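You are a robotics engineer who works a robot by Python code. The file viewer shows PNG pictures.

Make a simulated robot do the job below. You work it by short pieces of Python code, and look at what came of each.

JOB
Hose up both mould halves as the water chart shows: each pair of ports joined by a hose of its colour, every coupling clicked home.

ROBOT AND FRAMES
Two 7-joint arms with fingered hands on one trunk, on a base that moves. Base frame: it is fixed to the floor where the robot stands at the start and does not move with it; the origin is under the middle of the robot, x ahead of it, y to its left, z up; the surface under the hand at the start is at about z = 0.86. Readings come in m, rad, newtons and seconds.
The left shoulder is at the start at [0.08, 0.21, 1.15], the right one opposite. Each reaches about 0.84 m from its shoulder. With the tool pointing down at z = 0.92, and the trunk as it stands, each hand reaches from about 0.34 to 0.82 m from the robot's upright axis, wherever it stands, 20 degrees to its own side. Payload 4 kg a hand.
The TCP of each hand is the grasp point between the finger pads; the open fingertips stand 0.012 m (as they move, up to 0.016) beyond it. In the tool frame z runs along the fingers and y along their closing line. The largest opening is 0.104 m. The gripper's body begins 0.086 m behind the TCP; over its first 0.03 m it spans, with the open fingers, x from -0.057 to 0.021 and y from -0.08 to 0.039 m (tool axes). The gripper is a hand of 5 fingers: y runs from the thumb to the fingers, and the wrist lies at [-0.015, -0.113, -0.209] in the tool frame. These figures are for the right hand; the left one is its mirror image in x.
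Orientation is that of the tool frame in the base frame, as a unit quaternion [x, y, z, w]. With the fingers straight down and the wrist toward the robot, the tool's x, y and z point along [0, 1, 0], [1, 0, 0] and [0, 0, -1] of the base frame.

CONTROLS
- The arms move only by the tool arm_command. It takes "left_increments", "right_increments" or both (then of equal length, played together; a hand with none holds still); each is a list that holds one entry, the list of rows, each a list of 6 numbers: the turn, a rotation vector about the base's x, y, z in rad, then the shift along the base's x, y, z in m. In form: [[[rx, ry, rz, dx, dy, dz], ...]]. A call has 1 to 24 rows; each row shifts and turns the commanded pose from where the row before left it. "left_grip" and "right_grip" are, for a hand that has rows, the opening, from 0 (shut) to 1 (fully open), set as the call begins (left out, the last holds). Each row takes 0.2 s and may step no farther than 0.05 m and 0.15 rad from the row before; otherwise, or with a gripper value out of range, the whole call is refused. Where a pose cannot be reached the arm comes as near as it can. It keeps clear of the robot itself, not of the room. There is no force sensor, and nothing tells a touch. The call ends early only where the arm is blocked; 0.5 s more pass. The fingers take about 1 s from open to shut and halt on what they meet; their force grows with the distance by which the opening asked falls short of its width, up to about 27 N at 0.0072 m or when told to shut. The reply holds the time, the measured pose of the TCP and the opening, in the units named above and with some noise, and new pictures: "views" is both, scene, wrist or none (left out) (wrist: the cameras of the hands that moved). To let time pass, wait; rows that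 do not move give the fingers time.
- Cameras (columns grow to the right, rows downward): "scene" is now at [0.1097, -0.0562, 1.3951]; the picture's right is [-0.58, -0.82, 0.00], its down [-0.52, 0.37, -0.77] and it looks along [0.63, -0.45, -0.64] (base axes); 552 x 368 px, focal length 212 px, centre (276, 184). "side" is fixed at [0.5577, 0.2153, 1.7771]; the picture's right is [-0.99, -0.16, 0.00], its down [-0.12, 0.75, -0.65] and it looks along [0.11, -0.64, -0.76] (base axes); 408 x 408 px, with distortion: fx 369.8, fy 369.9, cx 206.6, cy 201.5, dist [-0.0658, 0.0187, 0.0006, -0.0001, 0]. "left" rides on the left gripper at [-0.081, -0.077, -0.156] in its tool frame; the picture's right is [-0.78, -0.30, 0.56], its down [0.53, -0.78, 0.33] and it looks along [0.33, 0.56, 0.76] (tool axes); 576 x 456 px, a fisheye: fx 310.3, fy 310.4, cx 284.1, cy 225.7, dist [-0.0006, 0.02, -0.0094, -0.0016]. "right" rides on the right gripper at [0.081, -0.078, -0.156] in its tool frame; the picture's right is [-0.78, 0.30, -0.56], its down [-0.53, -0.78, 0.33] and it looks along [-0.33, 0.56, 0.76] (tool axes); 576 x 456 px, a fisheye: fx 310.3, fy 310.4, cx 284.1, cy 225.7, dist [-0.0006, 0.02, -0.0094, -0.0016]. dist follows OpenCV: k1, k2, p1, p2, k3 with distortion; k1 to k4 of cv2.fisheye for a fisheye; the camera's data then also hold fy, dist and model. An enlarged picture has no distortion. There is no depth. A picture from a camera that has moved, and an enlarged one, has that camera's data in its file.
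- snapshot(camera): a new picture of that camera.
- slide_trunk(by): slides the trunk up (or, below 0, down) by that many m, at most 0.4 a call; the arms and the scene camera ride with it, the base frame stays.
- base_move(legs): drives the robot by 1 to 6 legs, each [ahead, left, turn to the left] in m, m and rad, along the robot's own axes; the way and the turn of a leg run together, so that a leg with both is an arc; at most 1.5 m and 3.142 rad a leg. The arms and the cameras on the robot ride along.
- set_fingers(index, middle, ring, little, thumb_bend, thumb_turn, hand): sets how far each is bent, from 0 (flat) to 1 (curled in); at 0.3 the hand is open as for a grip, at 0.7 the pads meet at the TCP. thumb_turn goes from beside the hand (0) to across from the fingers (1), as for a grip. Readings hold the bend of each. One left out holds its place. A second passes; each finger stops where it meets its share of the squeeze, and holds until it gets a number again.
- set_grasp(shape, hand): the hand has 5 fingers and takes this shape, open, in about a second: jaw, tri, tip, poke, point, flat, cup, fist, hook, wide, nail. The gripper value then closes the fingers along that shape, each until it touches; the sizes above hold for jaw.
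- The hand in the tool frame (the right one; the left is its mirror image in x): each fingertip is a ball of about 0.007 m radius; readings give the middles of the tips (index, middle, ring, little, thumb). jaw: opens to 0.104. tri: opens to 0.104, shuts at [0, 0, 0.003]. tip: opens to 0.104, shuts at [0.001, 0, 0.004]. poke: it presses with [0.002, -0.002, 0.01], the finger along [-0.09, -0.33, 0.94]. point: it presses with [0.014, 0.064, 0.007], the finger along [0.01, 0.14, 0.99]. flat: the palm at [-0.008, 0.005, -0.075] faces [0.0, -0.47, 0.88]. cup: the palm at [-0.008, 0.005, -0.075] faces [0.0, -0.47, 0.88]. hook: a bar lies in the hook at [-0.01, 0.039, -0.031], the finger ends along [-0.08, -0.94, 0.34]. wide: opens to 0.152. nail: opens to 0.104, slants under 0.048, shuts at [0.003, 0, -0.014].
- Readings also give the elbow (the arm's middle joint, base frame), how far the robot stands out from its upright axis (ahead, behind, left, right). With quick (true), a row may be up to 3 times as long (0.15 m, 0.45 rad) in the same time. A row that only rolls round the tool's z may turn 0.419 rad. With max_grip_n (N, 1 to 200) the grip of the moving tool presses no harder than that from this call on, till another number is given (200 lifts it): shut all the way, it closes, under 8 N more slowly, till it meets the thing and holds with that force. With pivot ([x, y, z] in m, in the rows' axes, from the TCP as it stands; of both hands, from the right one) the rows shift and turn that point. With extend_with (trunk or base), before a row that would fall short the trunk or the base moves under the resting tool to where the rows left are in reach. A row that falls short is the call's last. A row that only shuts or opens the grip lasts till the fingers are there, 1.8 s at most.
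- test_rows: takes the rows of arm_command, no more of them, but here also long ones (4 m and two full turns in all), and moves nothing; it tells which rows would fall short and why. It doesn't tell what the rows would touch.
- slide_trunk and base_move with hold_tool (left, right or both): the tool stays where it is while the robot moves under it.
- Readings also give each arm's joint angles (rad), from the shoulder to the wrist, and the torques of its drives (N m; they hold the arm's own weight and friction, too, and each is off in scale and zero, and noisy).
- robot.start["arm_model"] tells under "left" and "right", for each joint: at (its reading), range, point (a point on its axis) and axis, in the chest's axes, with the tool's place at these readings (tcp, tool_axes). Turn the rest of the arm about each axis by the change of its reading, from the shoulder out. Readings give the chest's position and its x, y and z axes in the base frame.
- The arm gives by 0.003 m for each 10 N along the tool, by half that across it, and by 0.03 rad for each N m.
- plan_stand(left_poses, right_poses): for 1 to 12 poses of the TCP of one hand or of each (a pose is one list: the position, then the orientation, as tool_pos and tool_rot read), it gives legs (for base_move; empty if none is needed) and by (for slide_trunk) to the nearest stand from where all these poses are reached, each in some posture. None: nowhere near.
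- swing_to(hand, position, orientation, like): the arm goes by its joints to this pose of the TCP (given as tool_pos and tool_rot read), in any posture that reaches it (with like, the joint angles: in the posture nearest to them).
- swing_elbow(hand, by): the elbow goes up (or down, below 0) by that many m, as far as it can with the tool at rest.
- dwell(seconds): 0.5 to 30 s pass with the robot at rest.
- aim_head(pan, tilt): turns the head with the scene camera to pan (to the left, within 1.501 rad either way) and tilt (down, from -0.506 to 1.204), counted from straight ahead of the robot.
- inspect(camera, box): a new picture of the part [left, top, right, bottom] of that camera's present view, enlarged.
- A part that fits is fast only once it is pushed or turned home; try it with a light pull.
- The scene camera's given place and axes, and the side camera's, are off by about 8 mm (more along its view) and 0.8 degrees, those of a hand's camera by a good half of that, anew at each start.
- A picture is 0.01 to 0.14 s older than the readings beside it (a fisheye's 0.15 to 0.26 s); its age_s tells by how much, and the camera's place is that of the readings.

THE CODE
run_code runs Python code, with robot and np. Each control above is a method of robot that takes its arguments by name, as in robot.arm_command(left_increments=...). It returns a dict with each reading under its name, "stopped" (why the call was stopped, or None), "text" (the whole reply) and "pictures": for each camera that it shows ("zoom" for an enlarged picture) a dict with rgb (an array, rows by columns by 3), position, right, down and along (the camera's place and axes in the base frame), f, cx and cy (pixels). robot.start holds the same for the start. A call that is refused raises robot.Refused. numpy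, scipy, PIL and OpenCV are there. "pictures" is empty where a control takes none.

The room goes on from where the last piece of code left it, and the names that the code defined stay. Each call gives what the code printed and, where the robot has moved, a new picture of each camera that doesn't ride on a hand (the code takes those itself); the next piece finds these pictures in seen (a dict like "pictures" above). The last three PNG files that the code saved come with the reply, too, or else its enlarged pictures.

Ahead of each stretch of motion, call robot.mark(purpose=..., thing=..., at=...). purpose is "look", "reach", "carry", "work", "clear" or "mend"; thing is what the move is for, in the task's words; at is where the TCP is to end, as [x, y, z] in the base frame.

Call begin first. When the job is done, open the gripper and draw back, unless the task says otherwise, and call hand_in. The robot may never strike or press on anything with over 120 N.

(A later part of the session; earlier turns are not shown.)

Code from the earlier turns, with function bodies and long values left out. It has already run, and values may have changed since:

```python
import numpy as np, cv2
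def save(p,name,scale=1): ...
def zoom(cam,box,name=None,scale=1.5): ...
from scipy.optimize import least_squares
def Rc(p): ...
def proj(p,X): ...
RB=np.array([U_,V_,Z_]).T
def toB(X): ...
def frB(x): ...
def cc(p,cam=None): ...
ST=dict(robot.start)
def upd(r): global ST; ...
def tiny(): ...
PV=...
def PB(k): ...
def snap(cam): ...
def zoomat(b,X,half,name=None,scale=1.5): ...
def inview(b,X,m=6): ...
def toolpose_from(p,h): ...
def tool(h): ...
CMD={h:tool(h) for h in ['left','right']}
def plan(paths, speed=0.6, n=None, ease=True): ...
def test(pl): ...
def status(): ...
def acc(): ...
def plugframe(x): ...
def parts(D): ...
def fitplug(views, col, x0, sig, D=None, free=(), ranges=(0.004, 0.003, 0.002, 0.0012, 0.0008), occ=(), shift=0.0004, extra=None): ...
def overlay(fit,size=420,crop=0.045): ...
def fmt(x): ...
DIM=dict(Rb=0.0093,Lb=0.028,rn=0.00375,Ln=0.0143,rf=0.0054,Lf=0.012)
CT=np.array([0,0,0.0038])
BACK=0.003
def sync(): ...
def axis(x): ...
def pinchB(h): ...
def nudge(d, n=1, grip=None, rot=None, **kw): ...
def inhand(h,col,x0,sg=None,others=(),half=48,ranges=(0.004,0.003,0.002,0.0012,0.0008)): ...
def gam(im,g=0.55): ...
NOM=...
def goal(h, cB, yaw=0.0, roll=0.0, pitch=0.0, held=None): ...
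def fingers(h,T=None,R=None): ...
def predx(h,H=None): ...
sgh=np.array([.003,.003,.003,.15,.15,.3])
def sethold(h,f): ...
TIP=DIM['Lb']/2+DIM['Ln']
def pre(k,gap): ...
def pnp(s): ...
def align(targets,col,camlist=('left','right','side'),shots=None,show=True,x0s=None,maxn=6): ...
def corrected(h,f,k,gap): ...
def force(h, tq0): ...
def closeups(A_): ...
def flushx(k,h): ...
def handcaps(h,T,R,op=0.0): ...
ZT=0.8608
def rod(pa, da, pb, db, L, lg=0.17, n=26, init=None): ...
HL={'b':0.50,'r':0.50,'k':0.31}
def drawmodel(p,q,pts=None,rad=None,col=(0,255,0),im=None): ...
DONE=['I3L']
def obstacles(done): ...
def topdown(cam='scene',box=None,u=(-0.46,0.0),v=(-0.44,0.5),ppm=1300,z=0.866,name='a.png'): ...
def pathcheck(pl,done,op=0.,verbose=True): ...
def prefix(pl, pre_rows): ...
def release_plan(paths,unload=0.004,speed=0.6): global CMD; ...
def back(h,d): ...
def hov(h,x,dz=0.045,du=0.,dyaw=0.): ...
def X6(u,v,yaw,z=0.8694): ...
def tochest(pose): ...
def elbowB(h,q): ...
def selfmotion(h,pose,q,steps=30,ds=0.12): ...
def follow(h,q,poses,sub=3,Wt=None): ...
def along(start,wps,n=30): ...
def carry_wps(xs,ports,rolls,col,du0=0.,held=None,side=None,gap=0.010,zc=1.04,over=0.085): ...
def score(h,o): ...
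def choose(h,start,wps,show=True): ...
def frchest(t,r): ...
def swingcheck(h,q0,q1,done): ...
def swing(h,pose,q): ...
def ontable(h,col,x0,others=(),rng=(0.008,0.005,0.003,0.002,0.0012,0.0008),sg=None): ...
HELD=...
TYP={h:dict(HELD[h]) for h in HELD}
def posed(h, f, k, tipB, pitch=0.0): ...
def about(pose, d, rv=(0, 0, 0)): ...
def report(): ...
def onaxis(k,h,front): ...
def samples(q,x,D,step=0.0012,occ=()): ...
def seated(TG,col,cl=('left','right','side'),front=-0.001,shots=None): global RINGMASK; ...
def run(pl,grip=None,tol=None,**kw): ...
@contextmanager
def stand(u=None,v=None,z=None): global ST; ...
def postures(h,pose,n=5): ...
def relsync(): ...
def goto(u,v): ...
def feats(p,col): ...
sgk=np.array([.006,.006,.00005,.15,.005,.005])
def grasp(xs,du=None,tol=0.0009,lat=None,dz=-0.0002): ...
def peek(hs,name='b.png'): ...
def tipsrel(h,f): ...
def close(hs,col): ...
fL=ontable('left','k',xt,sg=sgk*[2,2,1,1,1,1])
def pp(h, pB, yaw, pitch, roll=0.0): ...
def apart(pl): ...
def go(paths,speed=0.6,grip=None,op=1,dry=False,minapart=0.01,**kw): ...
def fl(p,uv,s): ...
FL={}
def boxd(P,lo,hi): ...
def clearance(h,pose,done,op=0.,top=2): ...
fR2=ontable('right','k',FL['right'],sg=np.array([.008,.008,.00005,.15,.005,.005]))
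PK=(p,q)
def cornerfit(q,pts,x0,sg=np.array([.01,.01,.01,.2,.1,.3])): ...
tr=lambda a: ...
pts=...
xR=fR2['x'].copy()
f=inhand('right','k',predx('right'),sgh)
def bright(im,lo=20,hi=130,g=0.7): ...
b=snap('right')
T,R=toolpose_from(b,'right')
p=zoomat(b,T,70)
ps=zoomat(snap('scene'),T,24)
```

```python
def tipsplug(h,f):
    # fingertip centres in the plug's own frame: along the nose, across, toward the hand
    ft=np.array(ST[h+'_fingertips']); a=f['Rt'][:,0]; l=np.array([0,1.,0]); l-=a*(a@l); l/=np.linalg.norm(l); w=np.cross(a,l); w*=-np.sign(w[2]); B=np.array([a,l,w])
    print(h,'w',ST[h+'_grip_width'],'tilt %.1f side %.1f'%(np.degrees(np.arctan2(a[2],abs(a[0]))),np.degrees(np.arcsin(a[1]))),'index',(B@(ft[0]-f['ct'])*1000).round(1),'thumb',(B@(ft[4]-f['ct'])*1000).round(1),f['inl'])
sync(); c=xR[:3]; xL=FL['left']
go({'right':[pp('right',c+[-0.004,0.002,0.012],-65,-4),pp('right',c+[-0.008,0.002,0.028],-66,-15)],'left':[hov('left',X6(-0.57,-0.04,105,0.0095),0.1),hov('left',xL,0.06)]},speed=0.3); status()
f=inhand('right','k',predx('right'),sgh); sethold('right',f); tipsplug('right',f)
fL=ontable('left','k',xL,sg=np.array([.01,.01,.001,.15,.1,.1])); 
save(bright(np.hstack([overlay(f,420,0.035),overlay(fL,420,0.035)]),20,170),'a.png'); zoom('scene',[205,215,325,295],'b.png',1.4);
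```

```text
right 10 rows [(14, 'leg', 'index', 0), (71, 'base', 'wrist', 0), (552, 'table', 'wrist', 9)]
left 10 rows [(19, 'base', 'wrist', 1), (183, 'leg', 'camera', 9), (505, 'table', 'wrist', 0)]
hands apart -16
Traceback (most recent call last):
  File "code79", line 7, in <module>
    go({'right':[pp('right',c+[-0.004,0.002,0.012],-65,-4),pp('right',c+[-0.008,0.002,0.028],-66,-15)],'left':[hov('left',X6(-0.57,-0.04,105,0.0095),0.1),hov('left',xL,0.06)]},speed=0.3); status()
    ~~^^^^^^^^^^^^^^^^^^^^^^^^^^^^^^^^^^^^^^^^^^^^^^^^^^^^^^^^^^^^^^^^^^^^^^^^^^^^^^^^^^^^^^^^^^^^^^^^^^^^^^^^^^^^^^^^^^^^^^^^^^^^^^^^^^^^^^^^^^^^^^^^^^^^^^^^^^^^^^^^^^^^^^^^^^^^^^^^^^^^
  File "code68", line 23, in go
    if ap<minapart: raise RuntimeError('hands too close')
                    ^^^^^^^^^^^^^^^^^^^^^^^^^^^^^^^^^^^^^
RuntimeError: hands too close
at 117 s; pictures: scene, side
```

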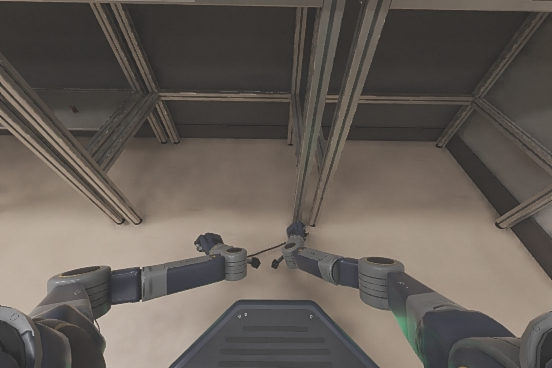

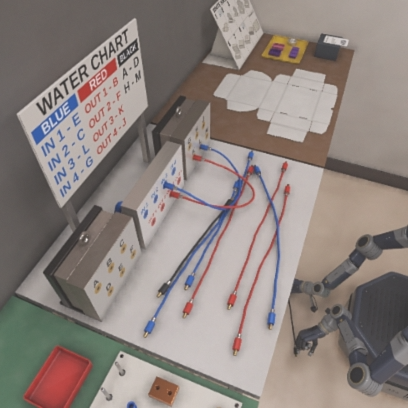

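```python
def gap2(pL,pR):
    a=handcaps('left',*pL); b=handcaps('right',*pR); D=np.linalg.norm(a[0][:,None]-b[0][None],axis=2)-a[1][:,None]-b[1][None]; i,j=np.unravel_index(D.argmin(),D.shape); return round(D.min()*1000),str(a[2][i]),str(b[2][j])
def hov2(h,x,ahead,dz): 
    a=axis(x); return pp(h,x[:3]+a*(ahead-BACK)+[0,0,dz],np.degrees(x[3]),np.degrees(x[4]))
for lift,pit,yw in [(0.028,-15,-66),(0.035,-18,-64),(0.03,-18,-58),(0.04,-20,-60),(0.05,-15,-60)]:
    pR=pp('right',c+[-0.008,0.002,lift],yw,pit); print(lift,pit,yw,[gap2(hov2('left',xL,ah,dz),pR) for ah,dz in [(0,0),(0,0.012),(0.02,0.025),(0.05,0.04),(0.06,0.07),(0.05,0.13)]],clearance('right',pR,[],0,1))
tiny()
```

```text
0.028 -15 -66 [(14, 'wrist', 'camera'), (19, 'wrist', 'camera'), (21, 'camera', 'camera'), (38, 'camera', 'camera'), (42, 'camera', 'camera'), (52, 'camera', 'camera')] [(15, 'leg', 'little')]
0.035 -18 -64 [(20, 'wrist', 'camera'), (22, 'wrist', 'camera'), (39, 'camera', 'camera'), (54, 'camera', 'camera'), (54, 'camera', 'camera'), (53, 'camera', 'camera')] [(13, 'leg', 'little')]
0.03 -18 -58 [(30, 'wrist', 'camera'), (33, 'wrist', 'camera'), (46, 'camera', 'camera'), (64, 'camera', 'camera'), (66, 'camera', 'camera'), (67, 'camera', 'camera')] [(13, 'leg', 'little')]
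0.04 -20 -60 [(30, 'wrist', 'camera'), (31, 'wrist', 'camera'), (52, 'wrist', 'camera'), (70, 'camera', 'camera'), (68, 'camera', 'camera'), (61, 'camera', 'camera')] [(12, 'leg', 'little')]
0.05 -15 -60 [(19, 'wrist', 'camera'), (20, 'wrist', 'camera'), (42, 'wrist', 'camera'), (60, 'camera', 'camera'), (58, 'camera', 'camera'), (53, 'camera', 'camera')] [(14, 'leg', 'little')]
at 117 s; pictures: t.png
```

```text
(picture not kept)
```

```python
go({'right':[pp('right',c+[-0.005,0.002,0.012],-64,-4),pp('right',c+[-0.012,0.001,0.03],-60,-18)],'left':[hov2('left',xL,0.055,0.11),hov2('left',xL,0.045,0.05)]},speed=0.3); status()
f=inhand('right','k',predx('right'),sgh); sethold('right',f); tipsplug('right',f)
fL=ontable('left','k',xL,sg=np.array([.01,.01,.001,.15,.1,.1])); 
save(bright(np.hstack([overlay(f,420,0.035),overlay(fL,420,0.035)]),20,170),'a.png'); zoom('scene',[205,215,325,295],'b.png',1.4);
```

```text
right 11 rows [(14, 'leg', 'index', 0), (71, 'base', 'wrist', 0), (546, 'table', 'wrist', 10)]
left 11 rows [(19, 'base', 'wrist', 6), (212, 'leg', 'camera', 9), (505, 'table', 'wrist', 0)]
hands apart 38
left tcp [-0.5733 -0.0318  0.0628] err mm [1.6 1.2 0.3] rot err deg [0.32 0.11 0.05] w 0.0321 elbow [-0.77  0.04  0.39] q [ 0.53  0.58 -1.89  1.08 -0.12 -1.53  1.34]
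right tcp [-0.4496 -0.3946  0.0436] err mm [-0.9  1.2  0.6] rot err deg [-0.16 -0.23  0.24] w 0.0184 elbow [-0.75 -0.59  0.39] q [ 0.5   0.65 -1.74  0.94 -0.12 -0.58  0.8 ]
right w 0.0184 tilt 35.1 side 2.1 index [-3.3 13.   0.4] thumb [ -4.7 -14.    2.5] [(39, 40)]
left u -0.5634 v -0.0764 z 0.0100 yaw 103.0 pitch -0.4 roll 1.9 [(82, 91)] [-0.  0.]
at 120 s; pictures: scene, side, a.png, b.png
```

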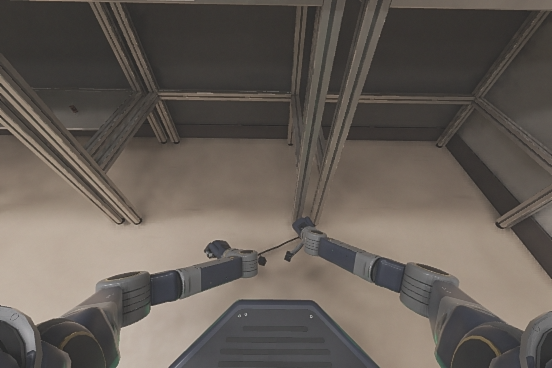

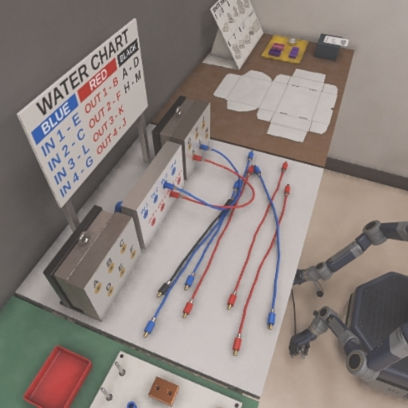

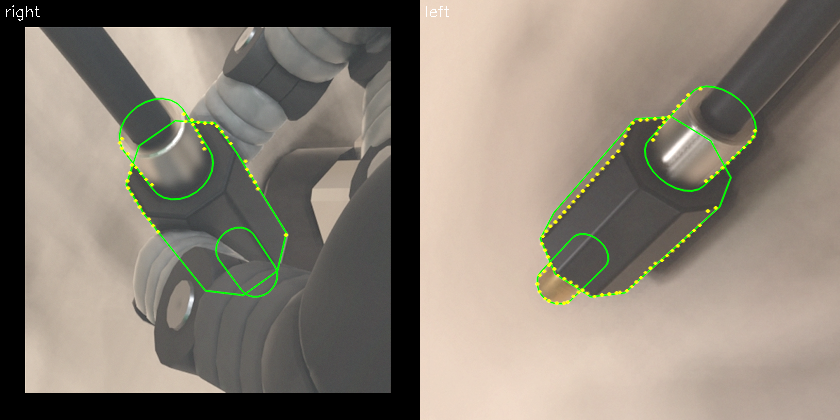

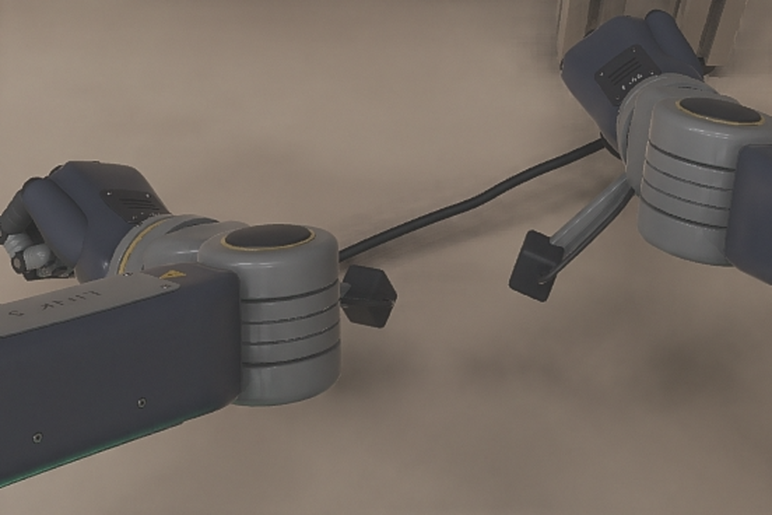

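```python
fL=ontable('left','k',np.r_[fL['x'][:2],0.0095,fL['x'][3],0,0],sg=sgk); xL=fL['x']
def grasp2(h,x,dz=-0.0005,via=((0.02,0.026),(0.003,0.012)),tol=0.0009):
    sync(); go({h:[hov2(h,x,a,z) for a,z in via]+[hov2(h,x,0,dz)]},speed=0.28)
    T,R=tool(h); a=axis(x); e=toB(T+R@CT)-(x[:3]-a*BACK+[0,0,dz]); print(h,'pinch error mm',(e*1000).round(1))
    if abs(e[2])>tol or abs(e@a)>0.002 or np.linalg.norm(e[:2])>0.0035: nudge({h:-e}); print('corrected')
def close(hs,col):
    nudge({h:[0,0,0] for h in hs},n=4,grip={h:0 for h in hs}); ims=[]; out={}
    for h in hs:
        f=inhand(h,col,predx(h,NOM[h]),sgh); out[h]=f; sethold(h,f); tipsplug(h,f); ims.append(gam(overlay(f,340,0.035),0.65))
    save(np.hstack(ims),'a.png'); return out
grasp2('left',xL); G=close(['left'],'k'); status()
```

```text
left u -0.5632 v -0.0758 z 0.0095 yaw 103.1 pitch -0.3 roll 0.0 [(84, 88)] [ 0. -0.]
left 8 rows [(16, 'base', 'wrist', 3), (199, 'leg', 'camera', 6), (576, 'table', 'wrist', 0)]
hands apart 32
left pinch error mm [-0.2 -1.2  0.5]
left w 0.0095 tilt 40.0 side 0.5 index [-3.4 12.2  0. ] thumb [ -3.5 -13.9   0.4] [(37, 37)]
left tcp [-0.5621 -0.082   0.0125] err mm [-0.2 -1.   0.5] rot err deg [-0.2  -0.31 -0.14] w 0.0095 elbow [-0.76 -0.02  0.38] q [ 0.12  0.54 -1.71  0.74 -0.08 -1.37  1.44]
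right tcp [-0.4496 -0.3946  0.0435] err mm [-0.   0.  -0.1] rot err deg [ 0.01  0.   -0.01] w 0.0184 elbow [-0.75 -0.59  0.4 ] q [ 0.49  0.65 -1.74  0.94 -0.12 -0.58  0.8 ]
at 124 s; pictures: scene, side, a.png
```

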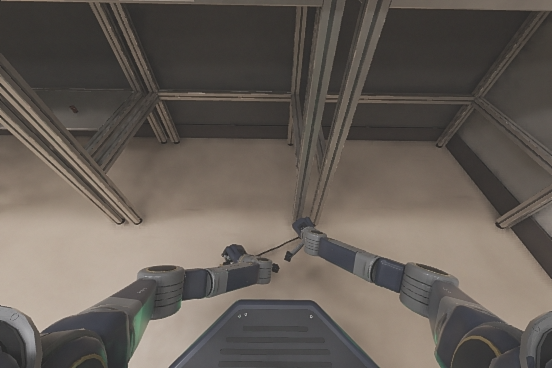

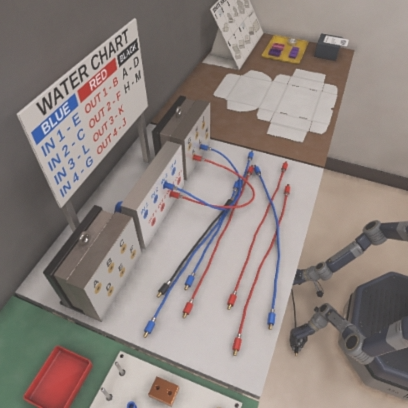

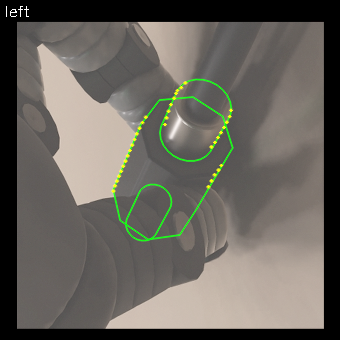

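```python
from scipy.special import ellipk,ellipe
HL['k']=0.30
def sepat(th,col):
    m=np.sin(np.radians(th)/2)**2; return HL[col]*(2*ellipe(m)/ellipk(m)-1)+0.052*np.cos(np.radians(th))-0.004
def pair(c,th,col,dirn=90.,pitch=0.,dz=0.,rolls=(0,0),sep=None):
    d=np.array([np.cos(np.radians(dirn)),np.sin(np.radians(dirn)),0]); s=(sep or sepat(th,col))/2; c=np.array(c,float)
    return goal('left',c+d*s+[0,0,dz/2],dirn-th,rolls[0],pitch),goal('right',c-d*s-[0,0,dz/2],dirn-180+th,rolls[1],pitch)
def W2(ps): return {'left':[p[0] for p in ps],'right':[p[1] for p in ps]}
sync(); HELD['right']=dict(ct=HELD['right']['ct'],at=NOM['right']['at'])
first=(goal('left',[-0.558,-0.082,0.035],95),goal('right',[-0.453,-0.394,0.06],-56,0,-12))
W=W2([first,pair([-0.505,-0.243,0.12],28,'k',104),pair([-0.515,-0.26,0.21],42,'k',96),pair([-0.53,-0.27,0.275],58,'k',90)])
robot.mark(purpose='mend',thing='black hose, from the floor to H and M',at=W['right'][-1][0].tolist())
go(W,speed=0.4,op=0); status(); print(ST['stands out'])
ims=[]
for h,o in [('left','right'),('right','left')]:
    f=inhand(h,'k',predx(h),sgh,others=[o] if inview(snap(o),tool(h)[0],20) else []); sethold(h,f); tipsplug(h,f); ims.append(overlay(f,340,0.035))
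save(bright(np.hstack(ims),20,170),'a.png')
```

```text
left 23 rows [(-11, 'base', 'wrist', 6), (196, 'leg', 'index', 22), (405, 'table', 'wrist', 22)]
right 23 rows [(8, 'base', 'camera', 14), (19, 'leg', 'little', 0), (406, 'table', 'wrist', 22)]
hands apart 25
left tcp [-0.5366 -0.1498  0.2768] err mm [-2.8 -1.2 -1. ] rot err deg [0.36 0.46 0.21] w 0.01 elbow [-0.71  0.15  0.57] q [ 0.77  1.31 -2.24  2.02 -0.05 -1.01  0.78]
right tcp [-0.5346 -0.3941  0.2767] err mm [ 0.5 -0.8 -1.3] rot err deg [-0.01  0.06 -0.19] w 0.0183 elbow [-0.77 -0.71  0.5 ] q [ 0.97  1.07 -2.13  2.02 -0.05 -0.97  0.41]
[0.477, 0.27, 0.496, 0.503]
left w 0.01 tilt 39.3 side 1.0 index [-4.3 10.8  1.4] thumb [ -5.3 -14.4   1.4] [(31, 33)]
right w 0.0183 tilt 34.0 side 2.1 index [-5.6 12.3  1.1] thumb [ -5.6 -14.5   2.9] [(39, 41)]
at 129 s; pictures: scene, side, a.png
```

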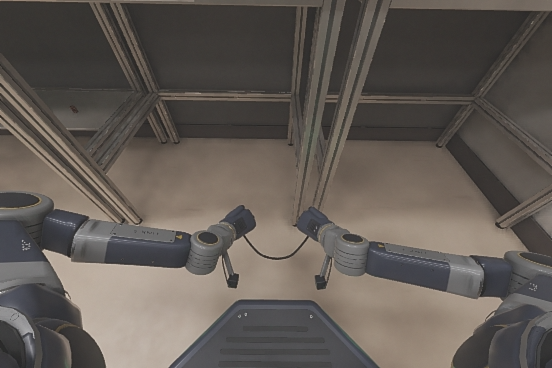

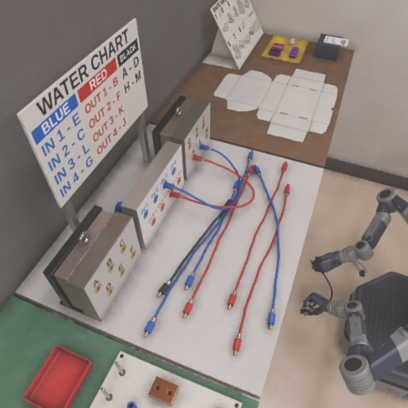

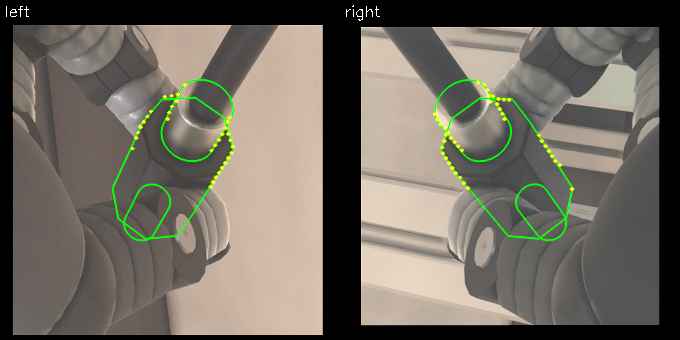

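```python
def go(paths,speed=0.6,grip=None,op=1,dry=False,minapart=0.01,soft=(),**kw):
    pl=plan(paths,speed=speed); pc=pathcheck(pl,DONE,op,verbose=False); ap=apart(pl); t=test(pl)['text']
    for h in pl: print(h,len(pl[h][0]),'rows',pc[h][:3])
    print('hands apart',round(ap*1000))
    if dry:
        print(t[:200])
        for h in pl: print(h,score(h,follow(h,ST[h+'_joint angles'],pl[h][1])))
        return pl
    if 'every row is in reach' not in t: print(t[:500]); raise RuntimeError('not in reach')
    if ap<minapart: raise RuntimeError('hands too close')
    for h in pl:
        for c in pc[h]:
            if c[0]<2 and c[1] not in soft: raise RuntimeError('too close: %s %s'%(h,c))
    return run(pl,grip=grip,**kw)
upd(robot.slide_trunk(by=0.33)); upd(robot.slide_trunk(by=0.317)); sync(); status()
def holdcheck(col,hs=('left','right'),other=True):
    ims=[]
    for h in hs:
        o='left' if h=='right' else 'right'
        f=inhand(h,col,predx(h),sgh,others=[o] if other and inview(snap(o),tool(h)[0],20) else []); sethold(h,f); tipsplug(h,f); ims.append(overlay(f,300,0.035))
    save(gam(np.hstack(ims),0.7),'a.png')
holdcheck('k')
```

```text
left tcp [-0.5352 -0.1481  0.923 ] err mm [0. 0. 0.] rot err deg [0. 0. 0.] w 0.0094 elbow [-0.71  0.16  1.22] q [ 0.77  1.31 -2.25  2.02 -0.06 -1.02  0.78]
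right tcp [-0.5332 -0.3928  0.9237] err mm [0. 0. 0.] rot err deg [0. 0. 0.] w 0.0181 elbow [-0.77 -0.71  1.15] q [ 0.97  1.07 -2.13  2.02 -0.05 -0.97  0.42]
left w 0.0094 tilt 36.0 side -1.3 index [-4.9 11.3  1.1] thumb [ -3.9 -13.8   1.2] [(47, 47)]
right w 0.0181 tilt 28.0 side 3.2 index [-5.9 12.7  1.6] thumb [ -5.4 -13.9   2.6] [(46, 47)]
at 138 s; pictures: scene, side, a.png
```

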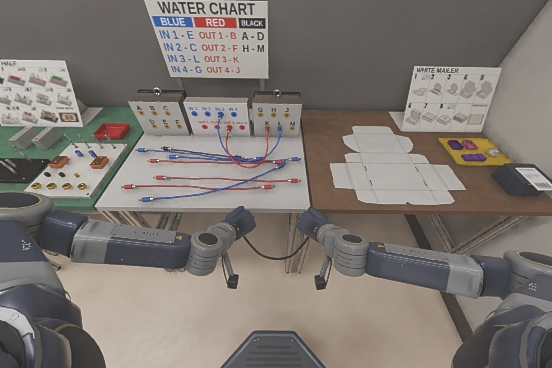

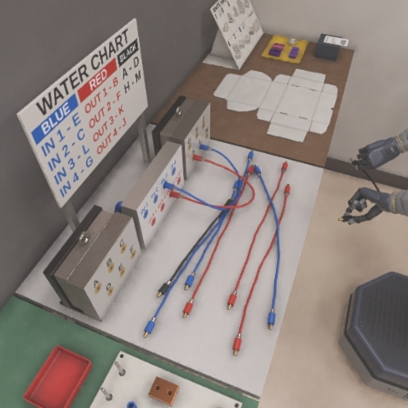

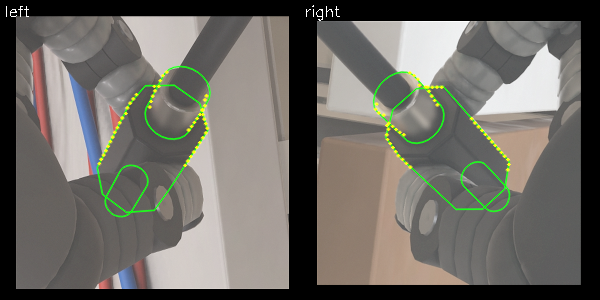

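```python
HELD={h:dict(ct=HELD[h]['ct'],at=TYP[h]['at']) for h in HELD}
TG={'left':'H','right':'M'}; RL={'left':0,'right':12}
fin={h:goal(h,pre(k,0.010),0,RL[h]) for h,k in TG.items()}
print('final gap',gap2(fin['left'],fin['right']),[clearance(h,goal(h,pre(k,-0.0143),0,RL[h]),DONE,1,3) for h,k in TG.items()])
b0=toB(np.r_[ST['robot x, y, heading'][:2],0]); D=np.array([-0.69-b0[0],-0.17-b0[1],0])
W=W2([pair([-0.49,-0.32,0.985],72,'k',90,dz=0.045,rolls=(0,5)),(goal('left',np.array([-0.10,-0.245,1.035])-D,3,0),goal('right',np.array([-0.10,-0.357,0.955])-D,-3,12))])
robot.mark(purpose='carry',thing='black hose to H and M',at=fin['right'][0].tolist())
pl=go(W,speed=0.7,op=0,dry=True)
with stand(-0.69,-0.17):
    pass
qs={h:follow(h,ST[h+'_joint angles'],pl[h][1])[-1][0] for h in pl}
with stand(-0.69,-0.17):
    for h,k in TG.items(): print(h,score(h,follow(h,qs[h],along((W[h][-1][0]+RB@D,W[h][-1][1]),[fin[h],goal(h,pre(k,-0.03),0,RL[h])]))))
tiny()
```

```text
final gap (48, 'index', 'ring') [[(9, 'face', 'thumb'), (54, 'plug K', 'thumb'), (55, 'plug L', 'index')], [(7, 'face', 'little'), (22, 'plug L', 'index'), (30, 'hose I3L', 'index')]]
left 10 rows [(99, 'table', 'index', 0), (193, 'leg', 'index', 7), (273, 'hose I3L', 'thumb', 8)]
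right 10 rows [(85, 'table', 'thumb', 7), (115, 'leg', 'thumb', 9), (309, 'hose I3L', 'index', 9)]
hands apart 69
every row is in reach
left fingertips at the last pose, as now bent (base frame): [[0.327, -0.759, 1.036], [0.301, -0.738, 1.092], [0.31, -0.739, 1.106], [0.316, -0.74, 1.118], [0.333, -0.734, 1.037]]
left {'s': np.float64(-0.029601823378700737), 'mg': np.float64(0.16), 'j6': np.float64(0.07), 'elz': np.float64(1.23), 'inn': np.float64(0.24), 'err': np.float64(0.0), 'qend': array([ 0.04,  1.96, -2.4 ,  1.42,  1.05, -0.07,  0.34])}
right {'s': np.float64(-0.5580906403646974), 'mg': np.float64(0.33), 'j6': np.float64(-0.46), 'elz': np.float64(1.16), 'inn': np.float64(0.45), 'err': np.float64(0.0), 'qend': array([ 0.88,  1.56, -2.23,  1.36,  0.29,  0.46,  0.37])}
left {'s': np.float64(-0.4166956271710563), 'mg': np.float64(0.0), 'j6': np.float64(-0.32), 'elz': np.float64(1.33), 'inn': np.float64(0.18), 'err': np.float64(0.0), 'qend': array([-0.13,  1.68, -2.57,  0.78,  0.28,  0.32,  1.08])}
right {'s': np.float64(-0.8855582267124545), 'mg': np.float64(0.3), 'j6': np.float64(-0.79), 'elz': np.float64(1.24), 'inn': np.float64(0.37), 'err': np.float64(0.0), 'qend': array([ 0.52,  1.38, -2.27,  0.67,  0.28,  0.79,  0.49])}
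at 138 s; pictures: scene, side, t.png
```

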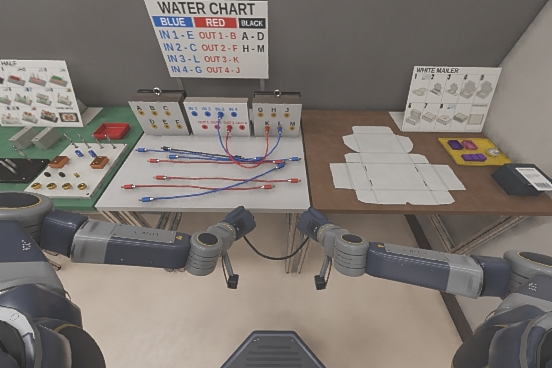

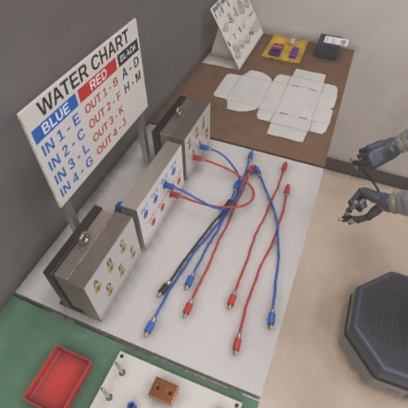

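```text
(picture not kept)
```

```python
for h,k in TG.items():
    for q in selfmotion(h,CMD[h],ST[h+'_joint angles'],20,0.12)[::3]:
        e0=elbowB(h,q)
        if e0[2]>toB(ST[h+'_elbow'])[2]: continue
        o=follow(h,q,pl[h][1]); s1=score(h,o)
        with stand(-0.69,-0.17): s2=score(h,follow(h,o[-1][0],along((W[h][-1][0]+RB@D,W[h][-1][1]),[fin[h],goal(h,pre(k,-0.03),0,RL[h])],12)))
        print(h,e0.round(2),round(s1['s'],2),s1['j6'],'|',s2['mg'],s2['j6'],s2['elz'],s2['qend'])
tiny()
```

```text
left [-0.74  0.17  1.18] 0.13 0.23 | 0.34 0.18 1.24 [ 0.05  1.42 -1.78  0.78  1.94 -0.47 -1.31]
left [-0.78  0.17  1.13] 0.44 0.54 | 0.64 0.46 1.21 [ 0.06  1.34 -1.59  0.78  1.71 -0.54 -1.27]
left [-0.83  0.15  1.08] 0.54 0.74 | 0.75 0.6 1.18 [ 0.05  1.26 -1.38  0.78  1.5  -0.63 -1.26]
left [-0.87  0.12  1.04] 0.54 0.89 | 0.75 0.71 1.15 [ 0.03  1.18 -1.18  0.78  1.32 -0.71 -1.28]
left [-0.91  0.08  1.01] 0.27 0.99 | 0.75 0.77 1.11 [-0.01  1.12 -1.01  0.78  1.18 -0.77 -1.32]
left [-0.94  0.04  1.  ] -2.9 1.0 | 0.0 0.92 1.16 [ 1.87 -1.15 -1.6   1.38 -0.31 -0.92 -2.2 ]
right [-0.78 -0.71  1.13] -0.57 -0.47 | 0.23 -0.79 1.24 [ 0.5   1.39 -2.34  0.67  0.37  0.79  0.46]
right [-0.83 -0.69  1.08] -0.63 -0.53 | 0.02 -0.83 1.26 [ 0.44  1.44 -2.55  0.67  0.66  0.83  0.37]
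right [-0.87 -0.66  1.04] -0.71 -0.61 | 0.0 -0.84 1.26 [ 0.43  1.45 -2.57  0.67  0.68  0.84  0.36]
right [-0.91 -0.62  1.01] 0.38 0.58 | 0.64 0.79 1.11 [ 0.58  1.03 -1.23  0.67  2.08 -0.92 -2.22]
right [-0.94 -0.58  1.  ] 0.19 0.94 | 0.64 0.97 1.06 [ 0.54  0.96 -0.99  0.67  1.83 -0.99 -2.19]
at 138 s; pictures: t.png
```

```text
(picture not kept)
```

```python
upd(robot.swing_elbow(hand='left',by=-0.13)); upd(robot.swing_elbow(hand='right',by=-0.145)); status(); sync()
pl=go(W,speed=0.7,op=0,dry=True)
if all(score(h,follow(h,ST[h+'_joint angles'],pl[h][1]))['j6']>0.3 for h in pl):
    run(pl); goto(-0.69,-0.17); status(); holdcheck('k')
```

```text
left tcp [-0.5351 -0.148   0.9233] err mm [0.2 0.1 0.3] rot err deg [-0.01  0.01 -0.01] w 0.0095 elbow [-0.82  0.15  1.09] q [ 1.1   0.86 -2.06  2.03 -0.04 -0.99  0.14]
right tcp [-0.5333 -0.3932  0.9238] err mm [-0.2 -0.3  0.1] rot err deg [-0.01 -0.03  0.05] w 0.0181 elbow [-0.92 -0.6   1.  ] q [ 1.57  0.38 -2.09  2.02  0.01 -0.96 -0.54]
left 10 rows [(99, 'table', 'index', 0), (193, 'leg', 'index', 7), (273, 'hose I3L', 'thumb', 8)]
right 10 rows [(85, 'table', 'thumb', 7), (115, 'leg', 'thumb', 9), (309, 'hose I3L', 'index', 9)]
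hands apart 69
every row is in reach
left fingertips at the last pose, as now bent (base frame): [[0.327, -0.758, 1.035], [0.3, -0.738, 1.091], [0.309, -0.739, 1.106], [0.316, -0.739, 1.117], [0.331, -0.734, 1.036]]
left {'s': np.float64(0.5441926504751037), 'mg': np.float64(0.54), 'j6': np.float64(0.7), 'elz': np.float64(1.1), 'inn': np.float64(0.32), 'err': np.float64(0.0), 'qend': array([ 0.29,  1.36, -1.56,  1.41,  1.08, -0.7 , -0.53])}
right {'s': np.float64(0.2990573109684354), 'mg': np.float64(0.33), 'j6': np.float64(0.74), 'elz': np.float64(1.01), 'inn': np.float64(0.33), 'err': np.float64(0.0), 'qend': array([ 1.04,  0.89, -1.37,  1.35,  1.73, -0.87, -1.81])}
base [-0.6904 -0.1711] 0.06
left tcp [-0.1051 -0.2421  1.0388] err mm [0. 0. 0.] rot err deg [0. 0. 0.] w 0.0095 elbow [-0.34  0.15  1.22] q [ 0.31  1.35 -1.55  1.43  1.05 -0.7  -0.52]
right tcp [-0.1059 -0.3578  0.9571] err mm [0. 0. 0.] rot err deg [0. 0. 0.] w 0.0177 elbow [-0.51 -0.59  1.09] q [ 1.06  0.88 -1.38  1.38  1.7  -0.88 -1.79]
left w 0.0095 tilt 36.0 side -0.8 index [-3.7 12.   0.9] thumb [ -3.9 -12.6   1.2] [(47, 47), (39, 43)]
right w 0.0177 tilt 29.1 side 1.7 index [-6.2 12.4  2.9] thumb [ -5.8 -14.5   3.8] [(43, 44), (66, 77)]
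at 148 s; pictures: scene, side, a.png
```

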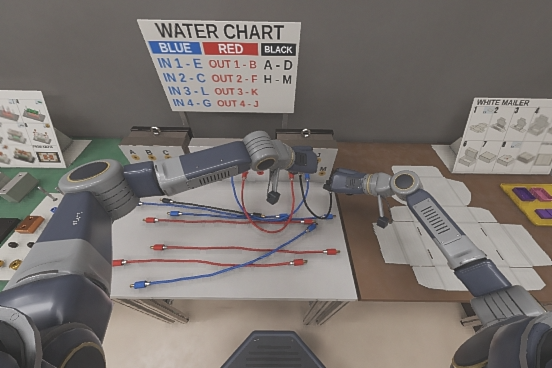

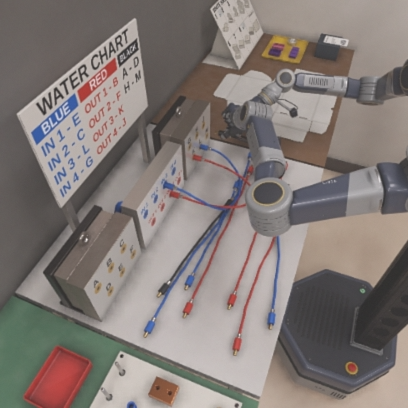

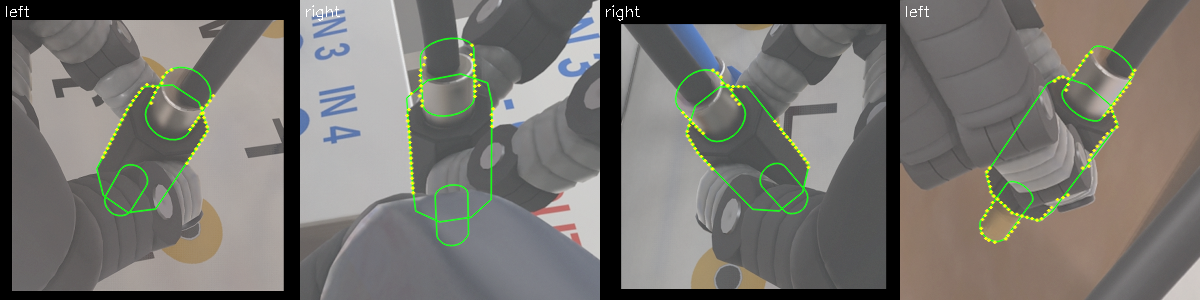

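```python
sync()
W={'left':[goal('left',pre('H',0.025)+[0,0.002,0.015]),goal('left',pre('H',0.008))],'right':[goal('right',pre('M',0.025)+[0,-0.002,0.012],0,12,4),goal('right',pre('M',0.008)+[0,0,-0.002],0,12,4)]}
go(W,speed=0.35,op=0); status()
FRONTCUT=-0.001
A_,sh_=align(TG,'k',maxn=4)
for h in TG: tipsplug(h,A_[h])
```

```text
left 7 rows [(27, 'face', 'little', 6), (57, 'plug K', 'thumb', 6), (58, 'plug L', 'index', 6)]
right 7 rows [(24, 'face', 'little', 6), (36, 'plug L', 'index', 6), (37, 'hose I3L', 'index', 6)]
hands apart 45
left tcp [-0.0415 -0.2589  0.9893] err mm [ 0.  -0.9  0.4] rot err deg [-0.11 -0.2  -0.1 ] w 0.0095 elbow [-0.33  0.1   1.19] q [ 0.14  1.28 -1.5   1.02  1.32 -0.6  -0.94]
right tcp [-0.0437 -0.3483  0.9188] err mm [-0.7  1.   1.1] rot err deg [0.04 0.07 0.13] w 0.0177 elbow [-0.44 -0.55  1.1 ] q [ 0.74  0.95 -1.23  0.95  1.82 -0.92 -1.94]
left H tip mm [-6.4 -1.4 -0.8] front [-20.7  -1.1  -0.5] yaw -1.2 pitch -1.4 [(42, 43), (31, 32), (64, 65)] sh [ 0.1  0.1 -0.1  0.2  0.  -0.2] in tool [2.5 0.  7.6] [0.793 0.007 0.61 ]
right M tip mm [-9.2  2.   1.5] front [-23.5   1.9   0.3] yaw 0.5 pitch 4.9 [(51, 51), (54, 70), (25, 36)] sh [-0.2 -0.1 -0.5 -0.1 -0.1  0.4] in tool [-3.1  1.3  8. ] [-0.881  0.04   0.471]
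left w 0.0095 tilt 37.6 side 0.4 index [-4.8 11.   1.7] thumb [ -5.5 -13.6   1.9] [(42, 43), (31, 32), (64, 65)]
right w 0.0177 tilt 28.1 side 2.3 index [-6.3 12.5  2.9] thumb [ -6.2 -14.4   3.8] [(51, 51), (54, 70), (25, 36)]
at 150 s; pictures: scene, side, a.png
```

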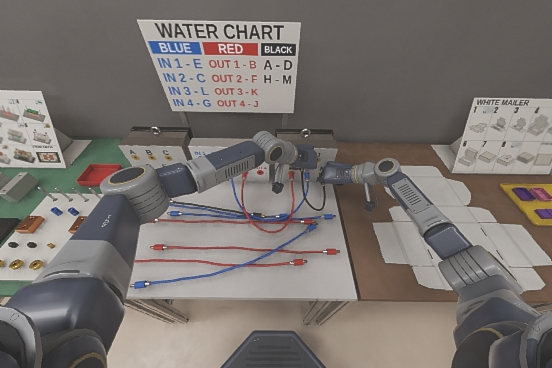

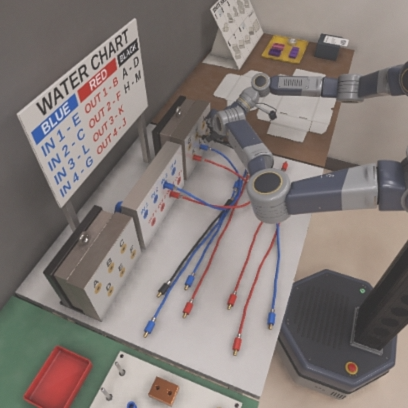

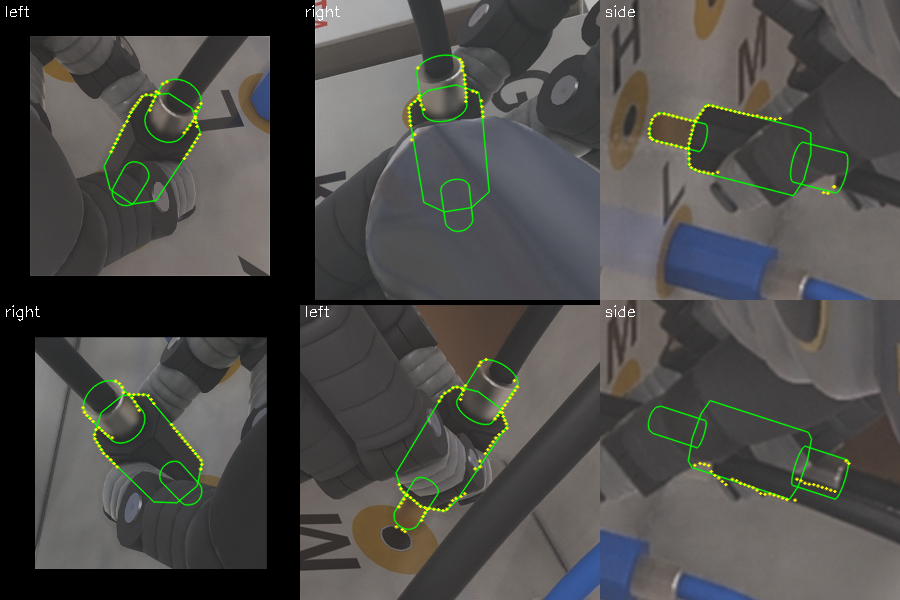

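```python
def refit(f,h,k,col,keep,x0=None,ranges=(0.002,0.0012,0.0008)):
    vs=[f['views'][i] for i in keep]; g=fitplug(vs,col,f['x'] if x0 is None else x0,sgh,occ=fingers(h,f['T'],f['R']),shift=0.00025,ranges=ranges); x=g['x']; T,R=f['T'],f['R']
    c_,Rp=plugframe(x); q1=vs[0][1]; q0=cc(vs[0][0]); M=Rc(q0)@Rc(q1).T; g['ct']=R.T@(q0['position']+M@(c_-q1['position'])-T); g['Rt']=R.T@M@Rp; g['T'],g['R']=T,R
    g['tip']=x[:3]+axis(x)*TIP-PB(k); g['front']=x[:3]+axis(x)*DIM['Lb']/2-PB(k)
    print(h,k,'tip mm',(g['tip']*1000).round(1),'yaw %.1f pitch %.1f'%tuple(np.degrees(x[3:5])),g['inl'],(g['sh']*1000).round(1),'sd',(g['sd'][:3]*1000).round(2)); return g
gR=refit(A_['right'],'right','M','k',[0,1]); gL=refit(A_['left'],'left','H','k',[0,1,2])
save(gam(np.hstack([overlay(gR,600,0.04)]),0.55),'a.png'); save(gam(overlay(gL,420,0.036),0.55),'b.png')
```

```text
right M tip mm [-9.3  1.9  1.7] yaw 0.5 pitch 4.9 [(51, 51), (53, 70)] [-0.3 -0.2 -0.3  0.1] sd [0.24 0.21 0.21]
left H tip mm [-6.4 -1.4 -0.9] yaw -1.2 pitch -1.4 [(41, 42), (31, 31), (64, 65)] [ 0.1  0.1 -0.1  0.2  0.  -0.2] sd [0.19 0.23 0.19]
at 150 s; pictures: a.png, b.png
```

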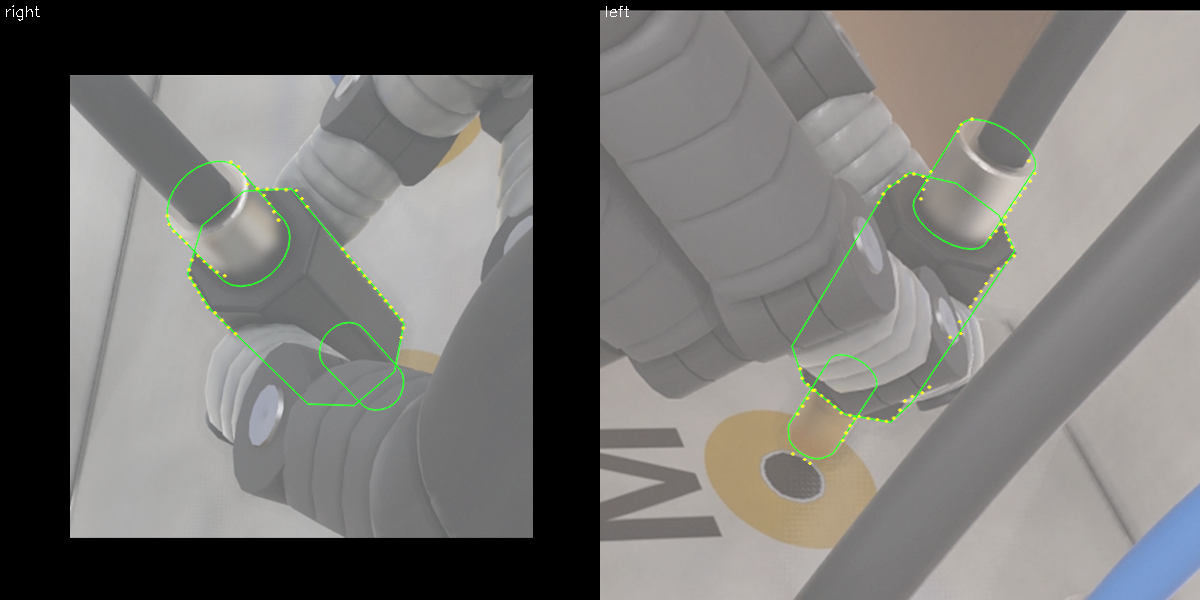

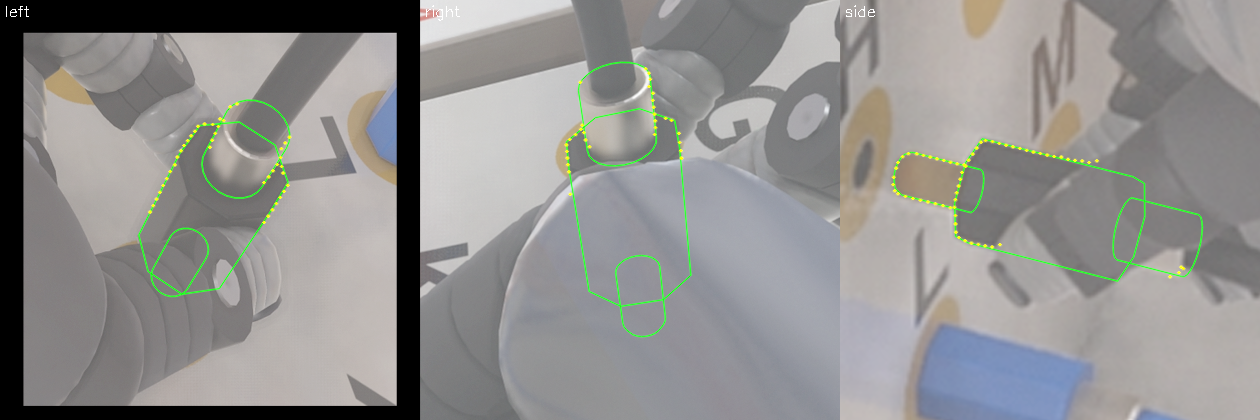

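```python
A_={'left':gL,'right':gR}
for h in TG: sethold(h,A_[h])
robot.mark(purpose='work',thing='black couplings into H and M',at=frB([-0.022,PV['M'],0.92]).tolist())
run(plan({'left':[posed('left',gL,'H',np.array([-0.002,0,0]))],'right':[posed('right',gR,'M',np.array([-0.002,0,0]),gR['x'][4])]},n=2,ease=False))
A_,sh_=align(TG,'k',maxn=4,show=False)
gR=refit(A_['right'],'right','M','k',[0,1]); gL=A_['left']; tipsplug('right',gR)
save(gam(np.hstack([overlay(gR,320,0.036),overlay(gL,320,0.036)]),0.55),'a.png')
```

```text
left H tip mm [-2.2 -0.2 -0.2] front [-16.5   0.   -0.1] yaw -1.0 pitch -0.6 [(42, 43), (37, 37), (60, 62)] sh [ 0.4  0.   0.   0.2 -0.1 -0.3] in tool [2.8 0.2 7.9] [0.789 0.022 0.614]
right M tip mm [-1.9 -0.  -0.5] front [-16.2   0.1  -1.7] yaw -0.3 pitch 5.1 [(49, 50), (52, 69), (31, 38)] sh [ 0.1  0.1 -0.3 -0.3 -0.1  0.5] in tool [-2.6  1.2  7.8] [-0.884  0.036  0.467]
right M tip mm [-2.1 -0.3 -0.2] yaw -0.4 pitch 5.2 [(48, 49), (50, 68)] [-0.   0.  -0.  -0.1] sd [0.24 0.2  0.21]
right w 0.0177 tilt 27.8 side 2.0 index [-5.7 12.7  2.8] thumb [ -5.4 -14.2   3.6] [(48, 49), (50, 68)]
at 150 s; pictures: scene, side, a.png
```

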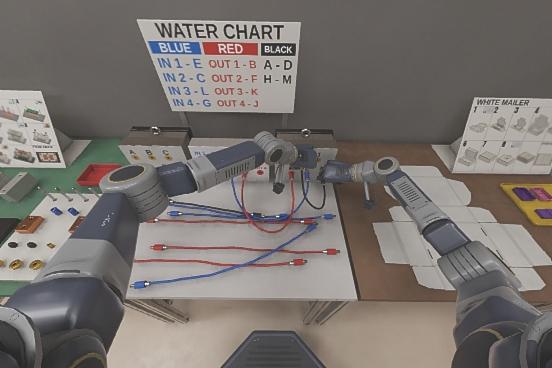

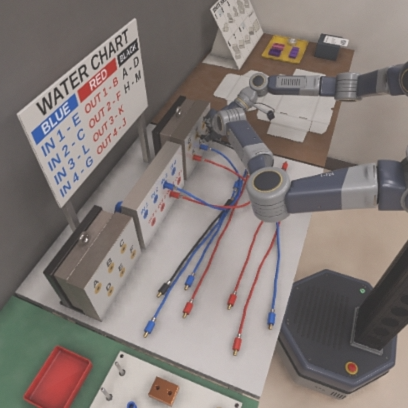

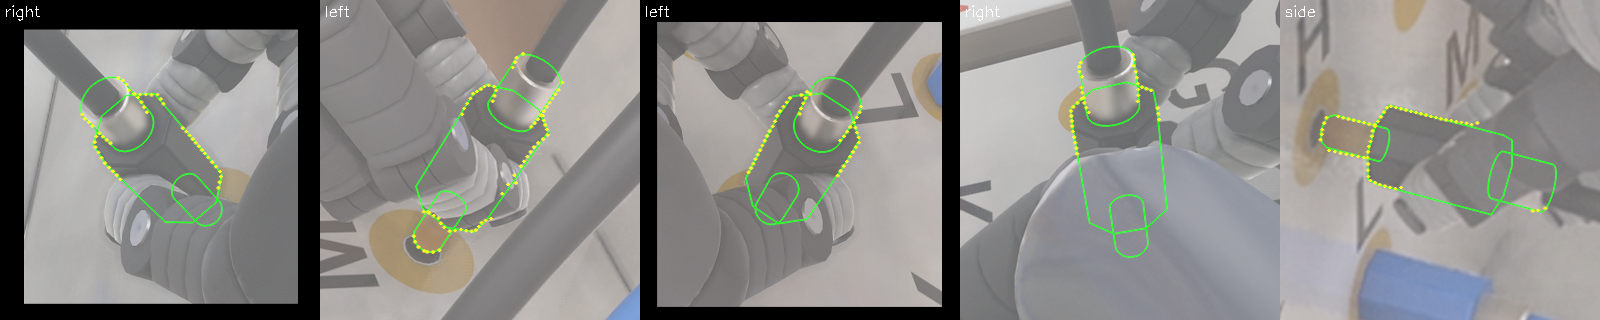

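```python
TQ0={h:np.array(ST[h+'_joint torques']) for h in TG}; T0={h:tool(h) for h in TG}
sethold('left',gL); sethold('right',gR)
run(plan({'left':[about(CMD['left'],[0.006,0.0002,0.0002]),about(CMD['left'],[0.011,0.0,0.0])],
          'right':[about(CMD['right'],[0.006,0.0003,0.0006]),about(CMD['right'],[0.011,0.0,0.003],[0,-3,0])]},n=4,ease=False))
report(); FRONTCUT=-0.003
A_=seated(TG,'k',cl=('left','right'),front=-0.008)
for h in TG: tipsplug(h,A_[h])
```

```text
left moved [ 7.6 -0.9  0.2] force [5.  0.2 0. ] 0.0095
right moved [10.5 -0.5  1.2] force [5.8 0.9 0.5] 0.0163
left H front mm [-8.4 -0.1 -0.1] sd 0.24 yaw 1.0 pitch -0.0 [(44, 46), (40, 42)] in tool [ 2.  -0.   7.8] [ 0.796 -0.016  0.606]
right M front mm [-7.9 -0.3 -0.1] sd 0.23 yaw 1.3 pitch 0.4 [(51, 52), (49, 59)] in tool [-0.7  0.8  6.6] [-0.808  0.036  0.588]
left w 0.0095 tilt 37.3 side -0.9 index [-4.9 11.   2.1] thumb [ -5.  -13.6   2.4] [(44, 46), (40, 42)]
right w 0.0163 tilt 36.0 side 2.1 index [-3.8 12.2  1.2] thumb [ -3.5 -12.5   3.4] [(51, 52), (49, 59)]
at 152 s; pictures: scene, side, a.png
```

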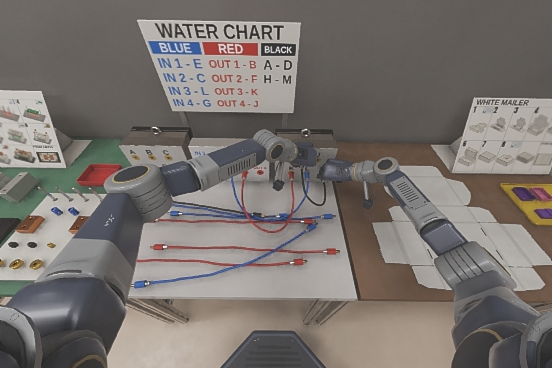

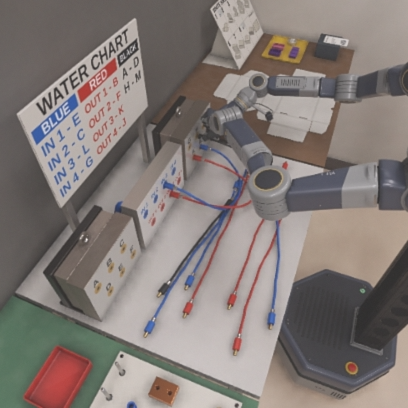

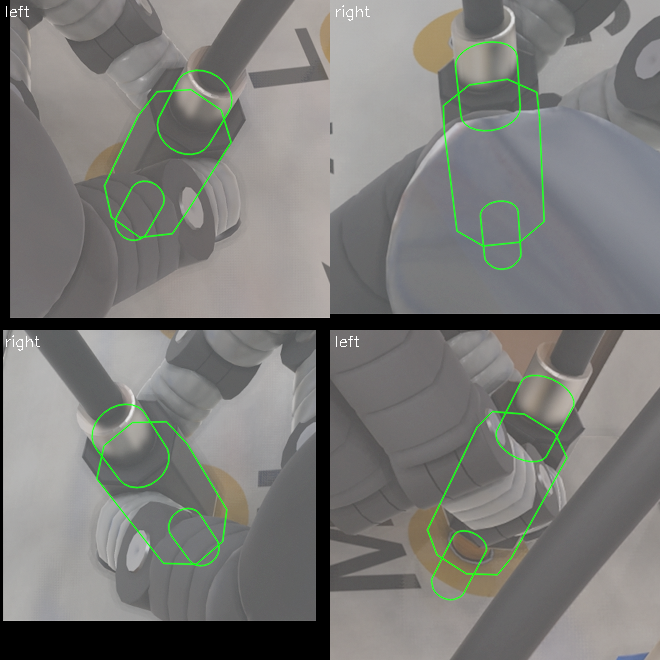

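```python
for h in TG: sethold(h,A_[h])
nudge({'left':[0.0185,0.0025,-0.0003],'right':[0.0185,-0.0003,-0.0005]},n=5,tol=0.03); report()
A_=seated(TG,'k',cl=('left','right','side'))
for h in TG: tipsplug(h,A_[h])
```

```text
left moved [16.8 -1.  -0.5] force [12.3  3.5  2.4] 0.0096
right moved [17.6  0.1  4.8] force [17.3  1.2  0.6] 0.0164
left H front mm [-0.2 -0.1 -0. ] sd 0.24 yaw 0.2 pitch -0.3 [(47, 48), (38, 39), (19, 21)] in tool [ 0.7 -0.1  7.1] [ 0.796 -0.008  0.605]
right M front mm [ 0.3  0.2 -0.3] sd 0.23 yaw -2.1 pitch 0.7 [(41, 43), (30, 42), (23, 35)] in tool [0.4 2.  8.1] [-0.822 -0.027  0.568]
left w 0.0096 tilt 37.2 side -0.4 index [-3.8 10.3  0.3] thumb [ -4.7 -14.3   1.8] [(47, 48), (38, 39), (19, 21)]
right w 0.0164 tilt 34.6 side -1.5 index [-4.  11.6  3.5] thumb [ -4.5 -13.8   3.6] [(41, 43), (30, 42), (23, 35)]
at 153 s; pictures: scene, side, a.png
```

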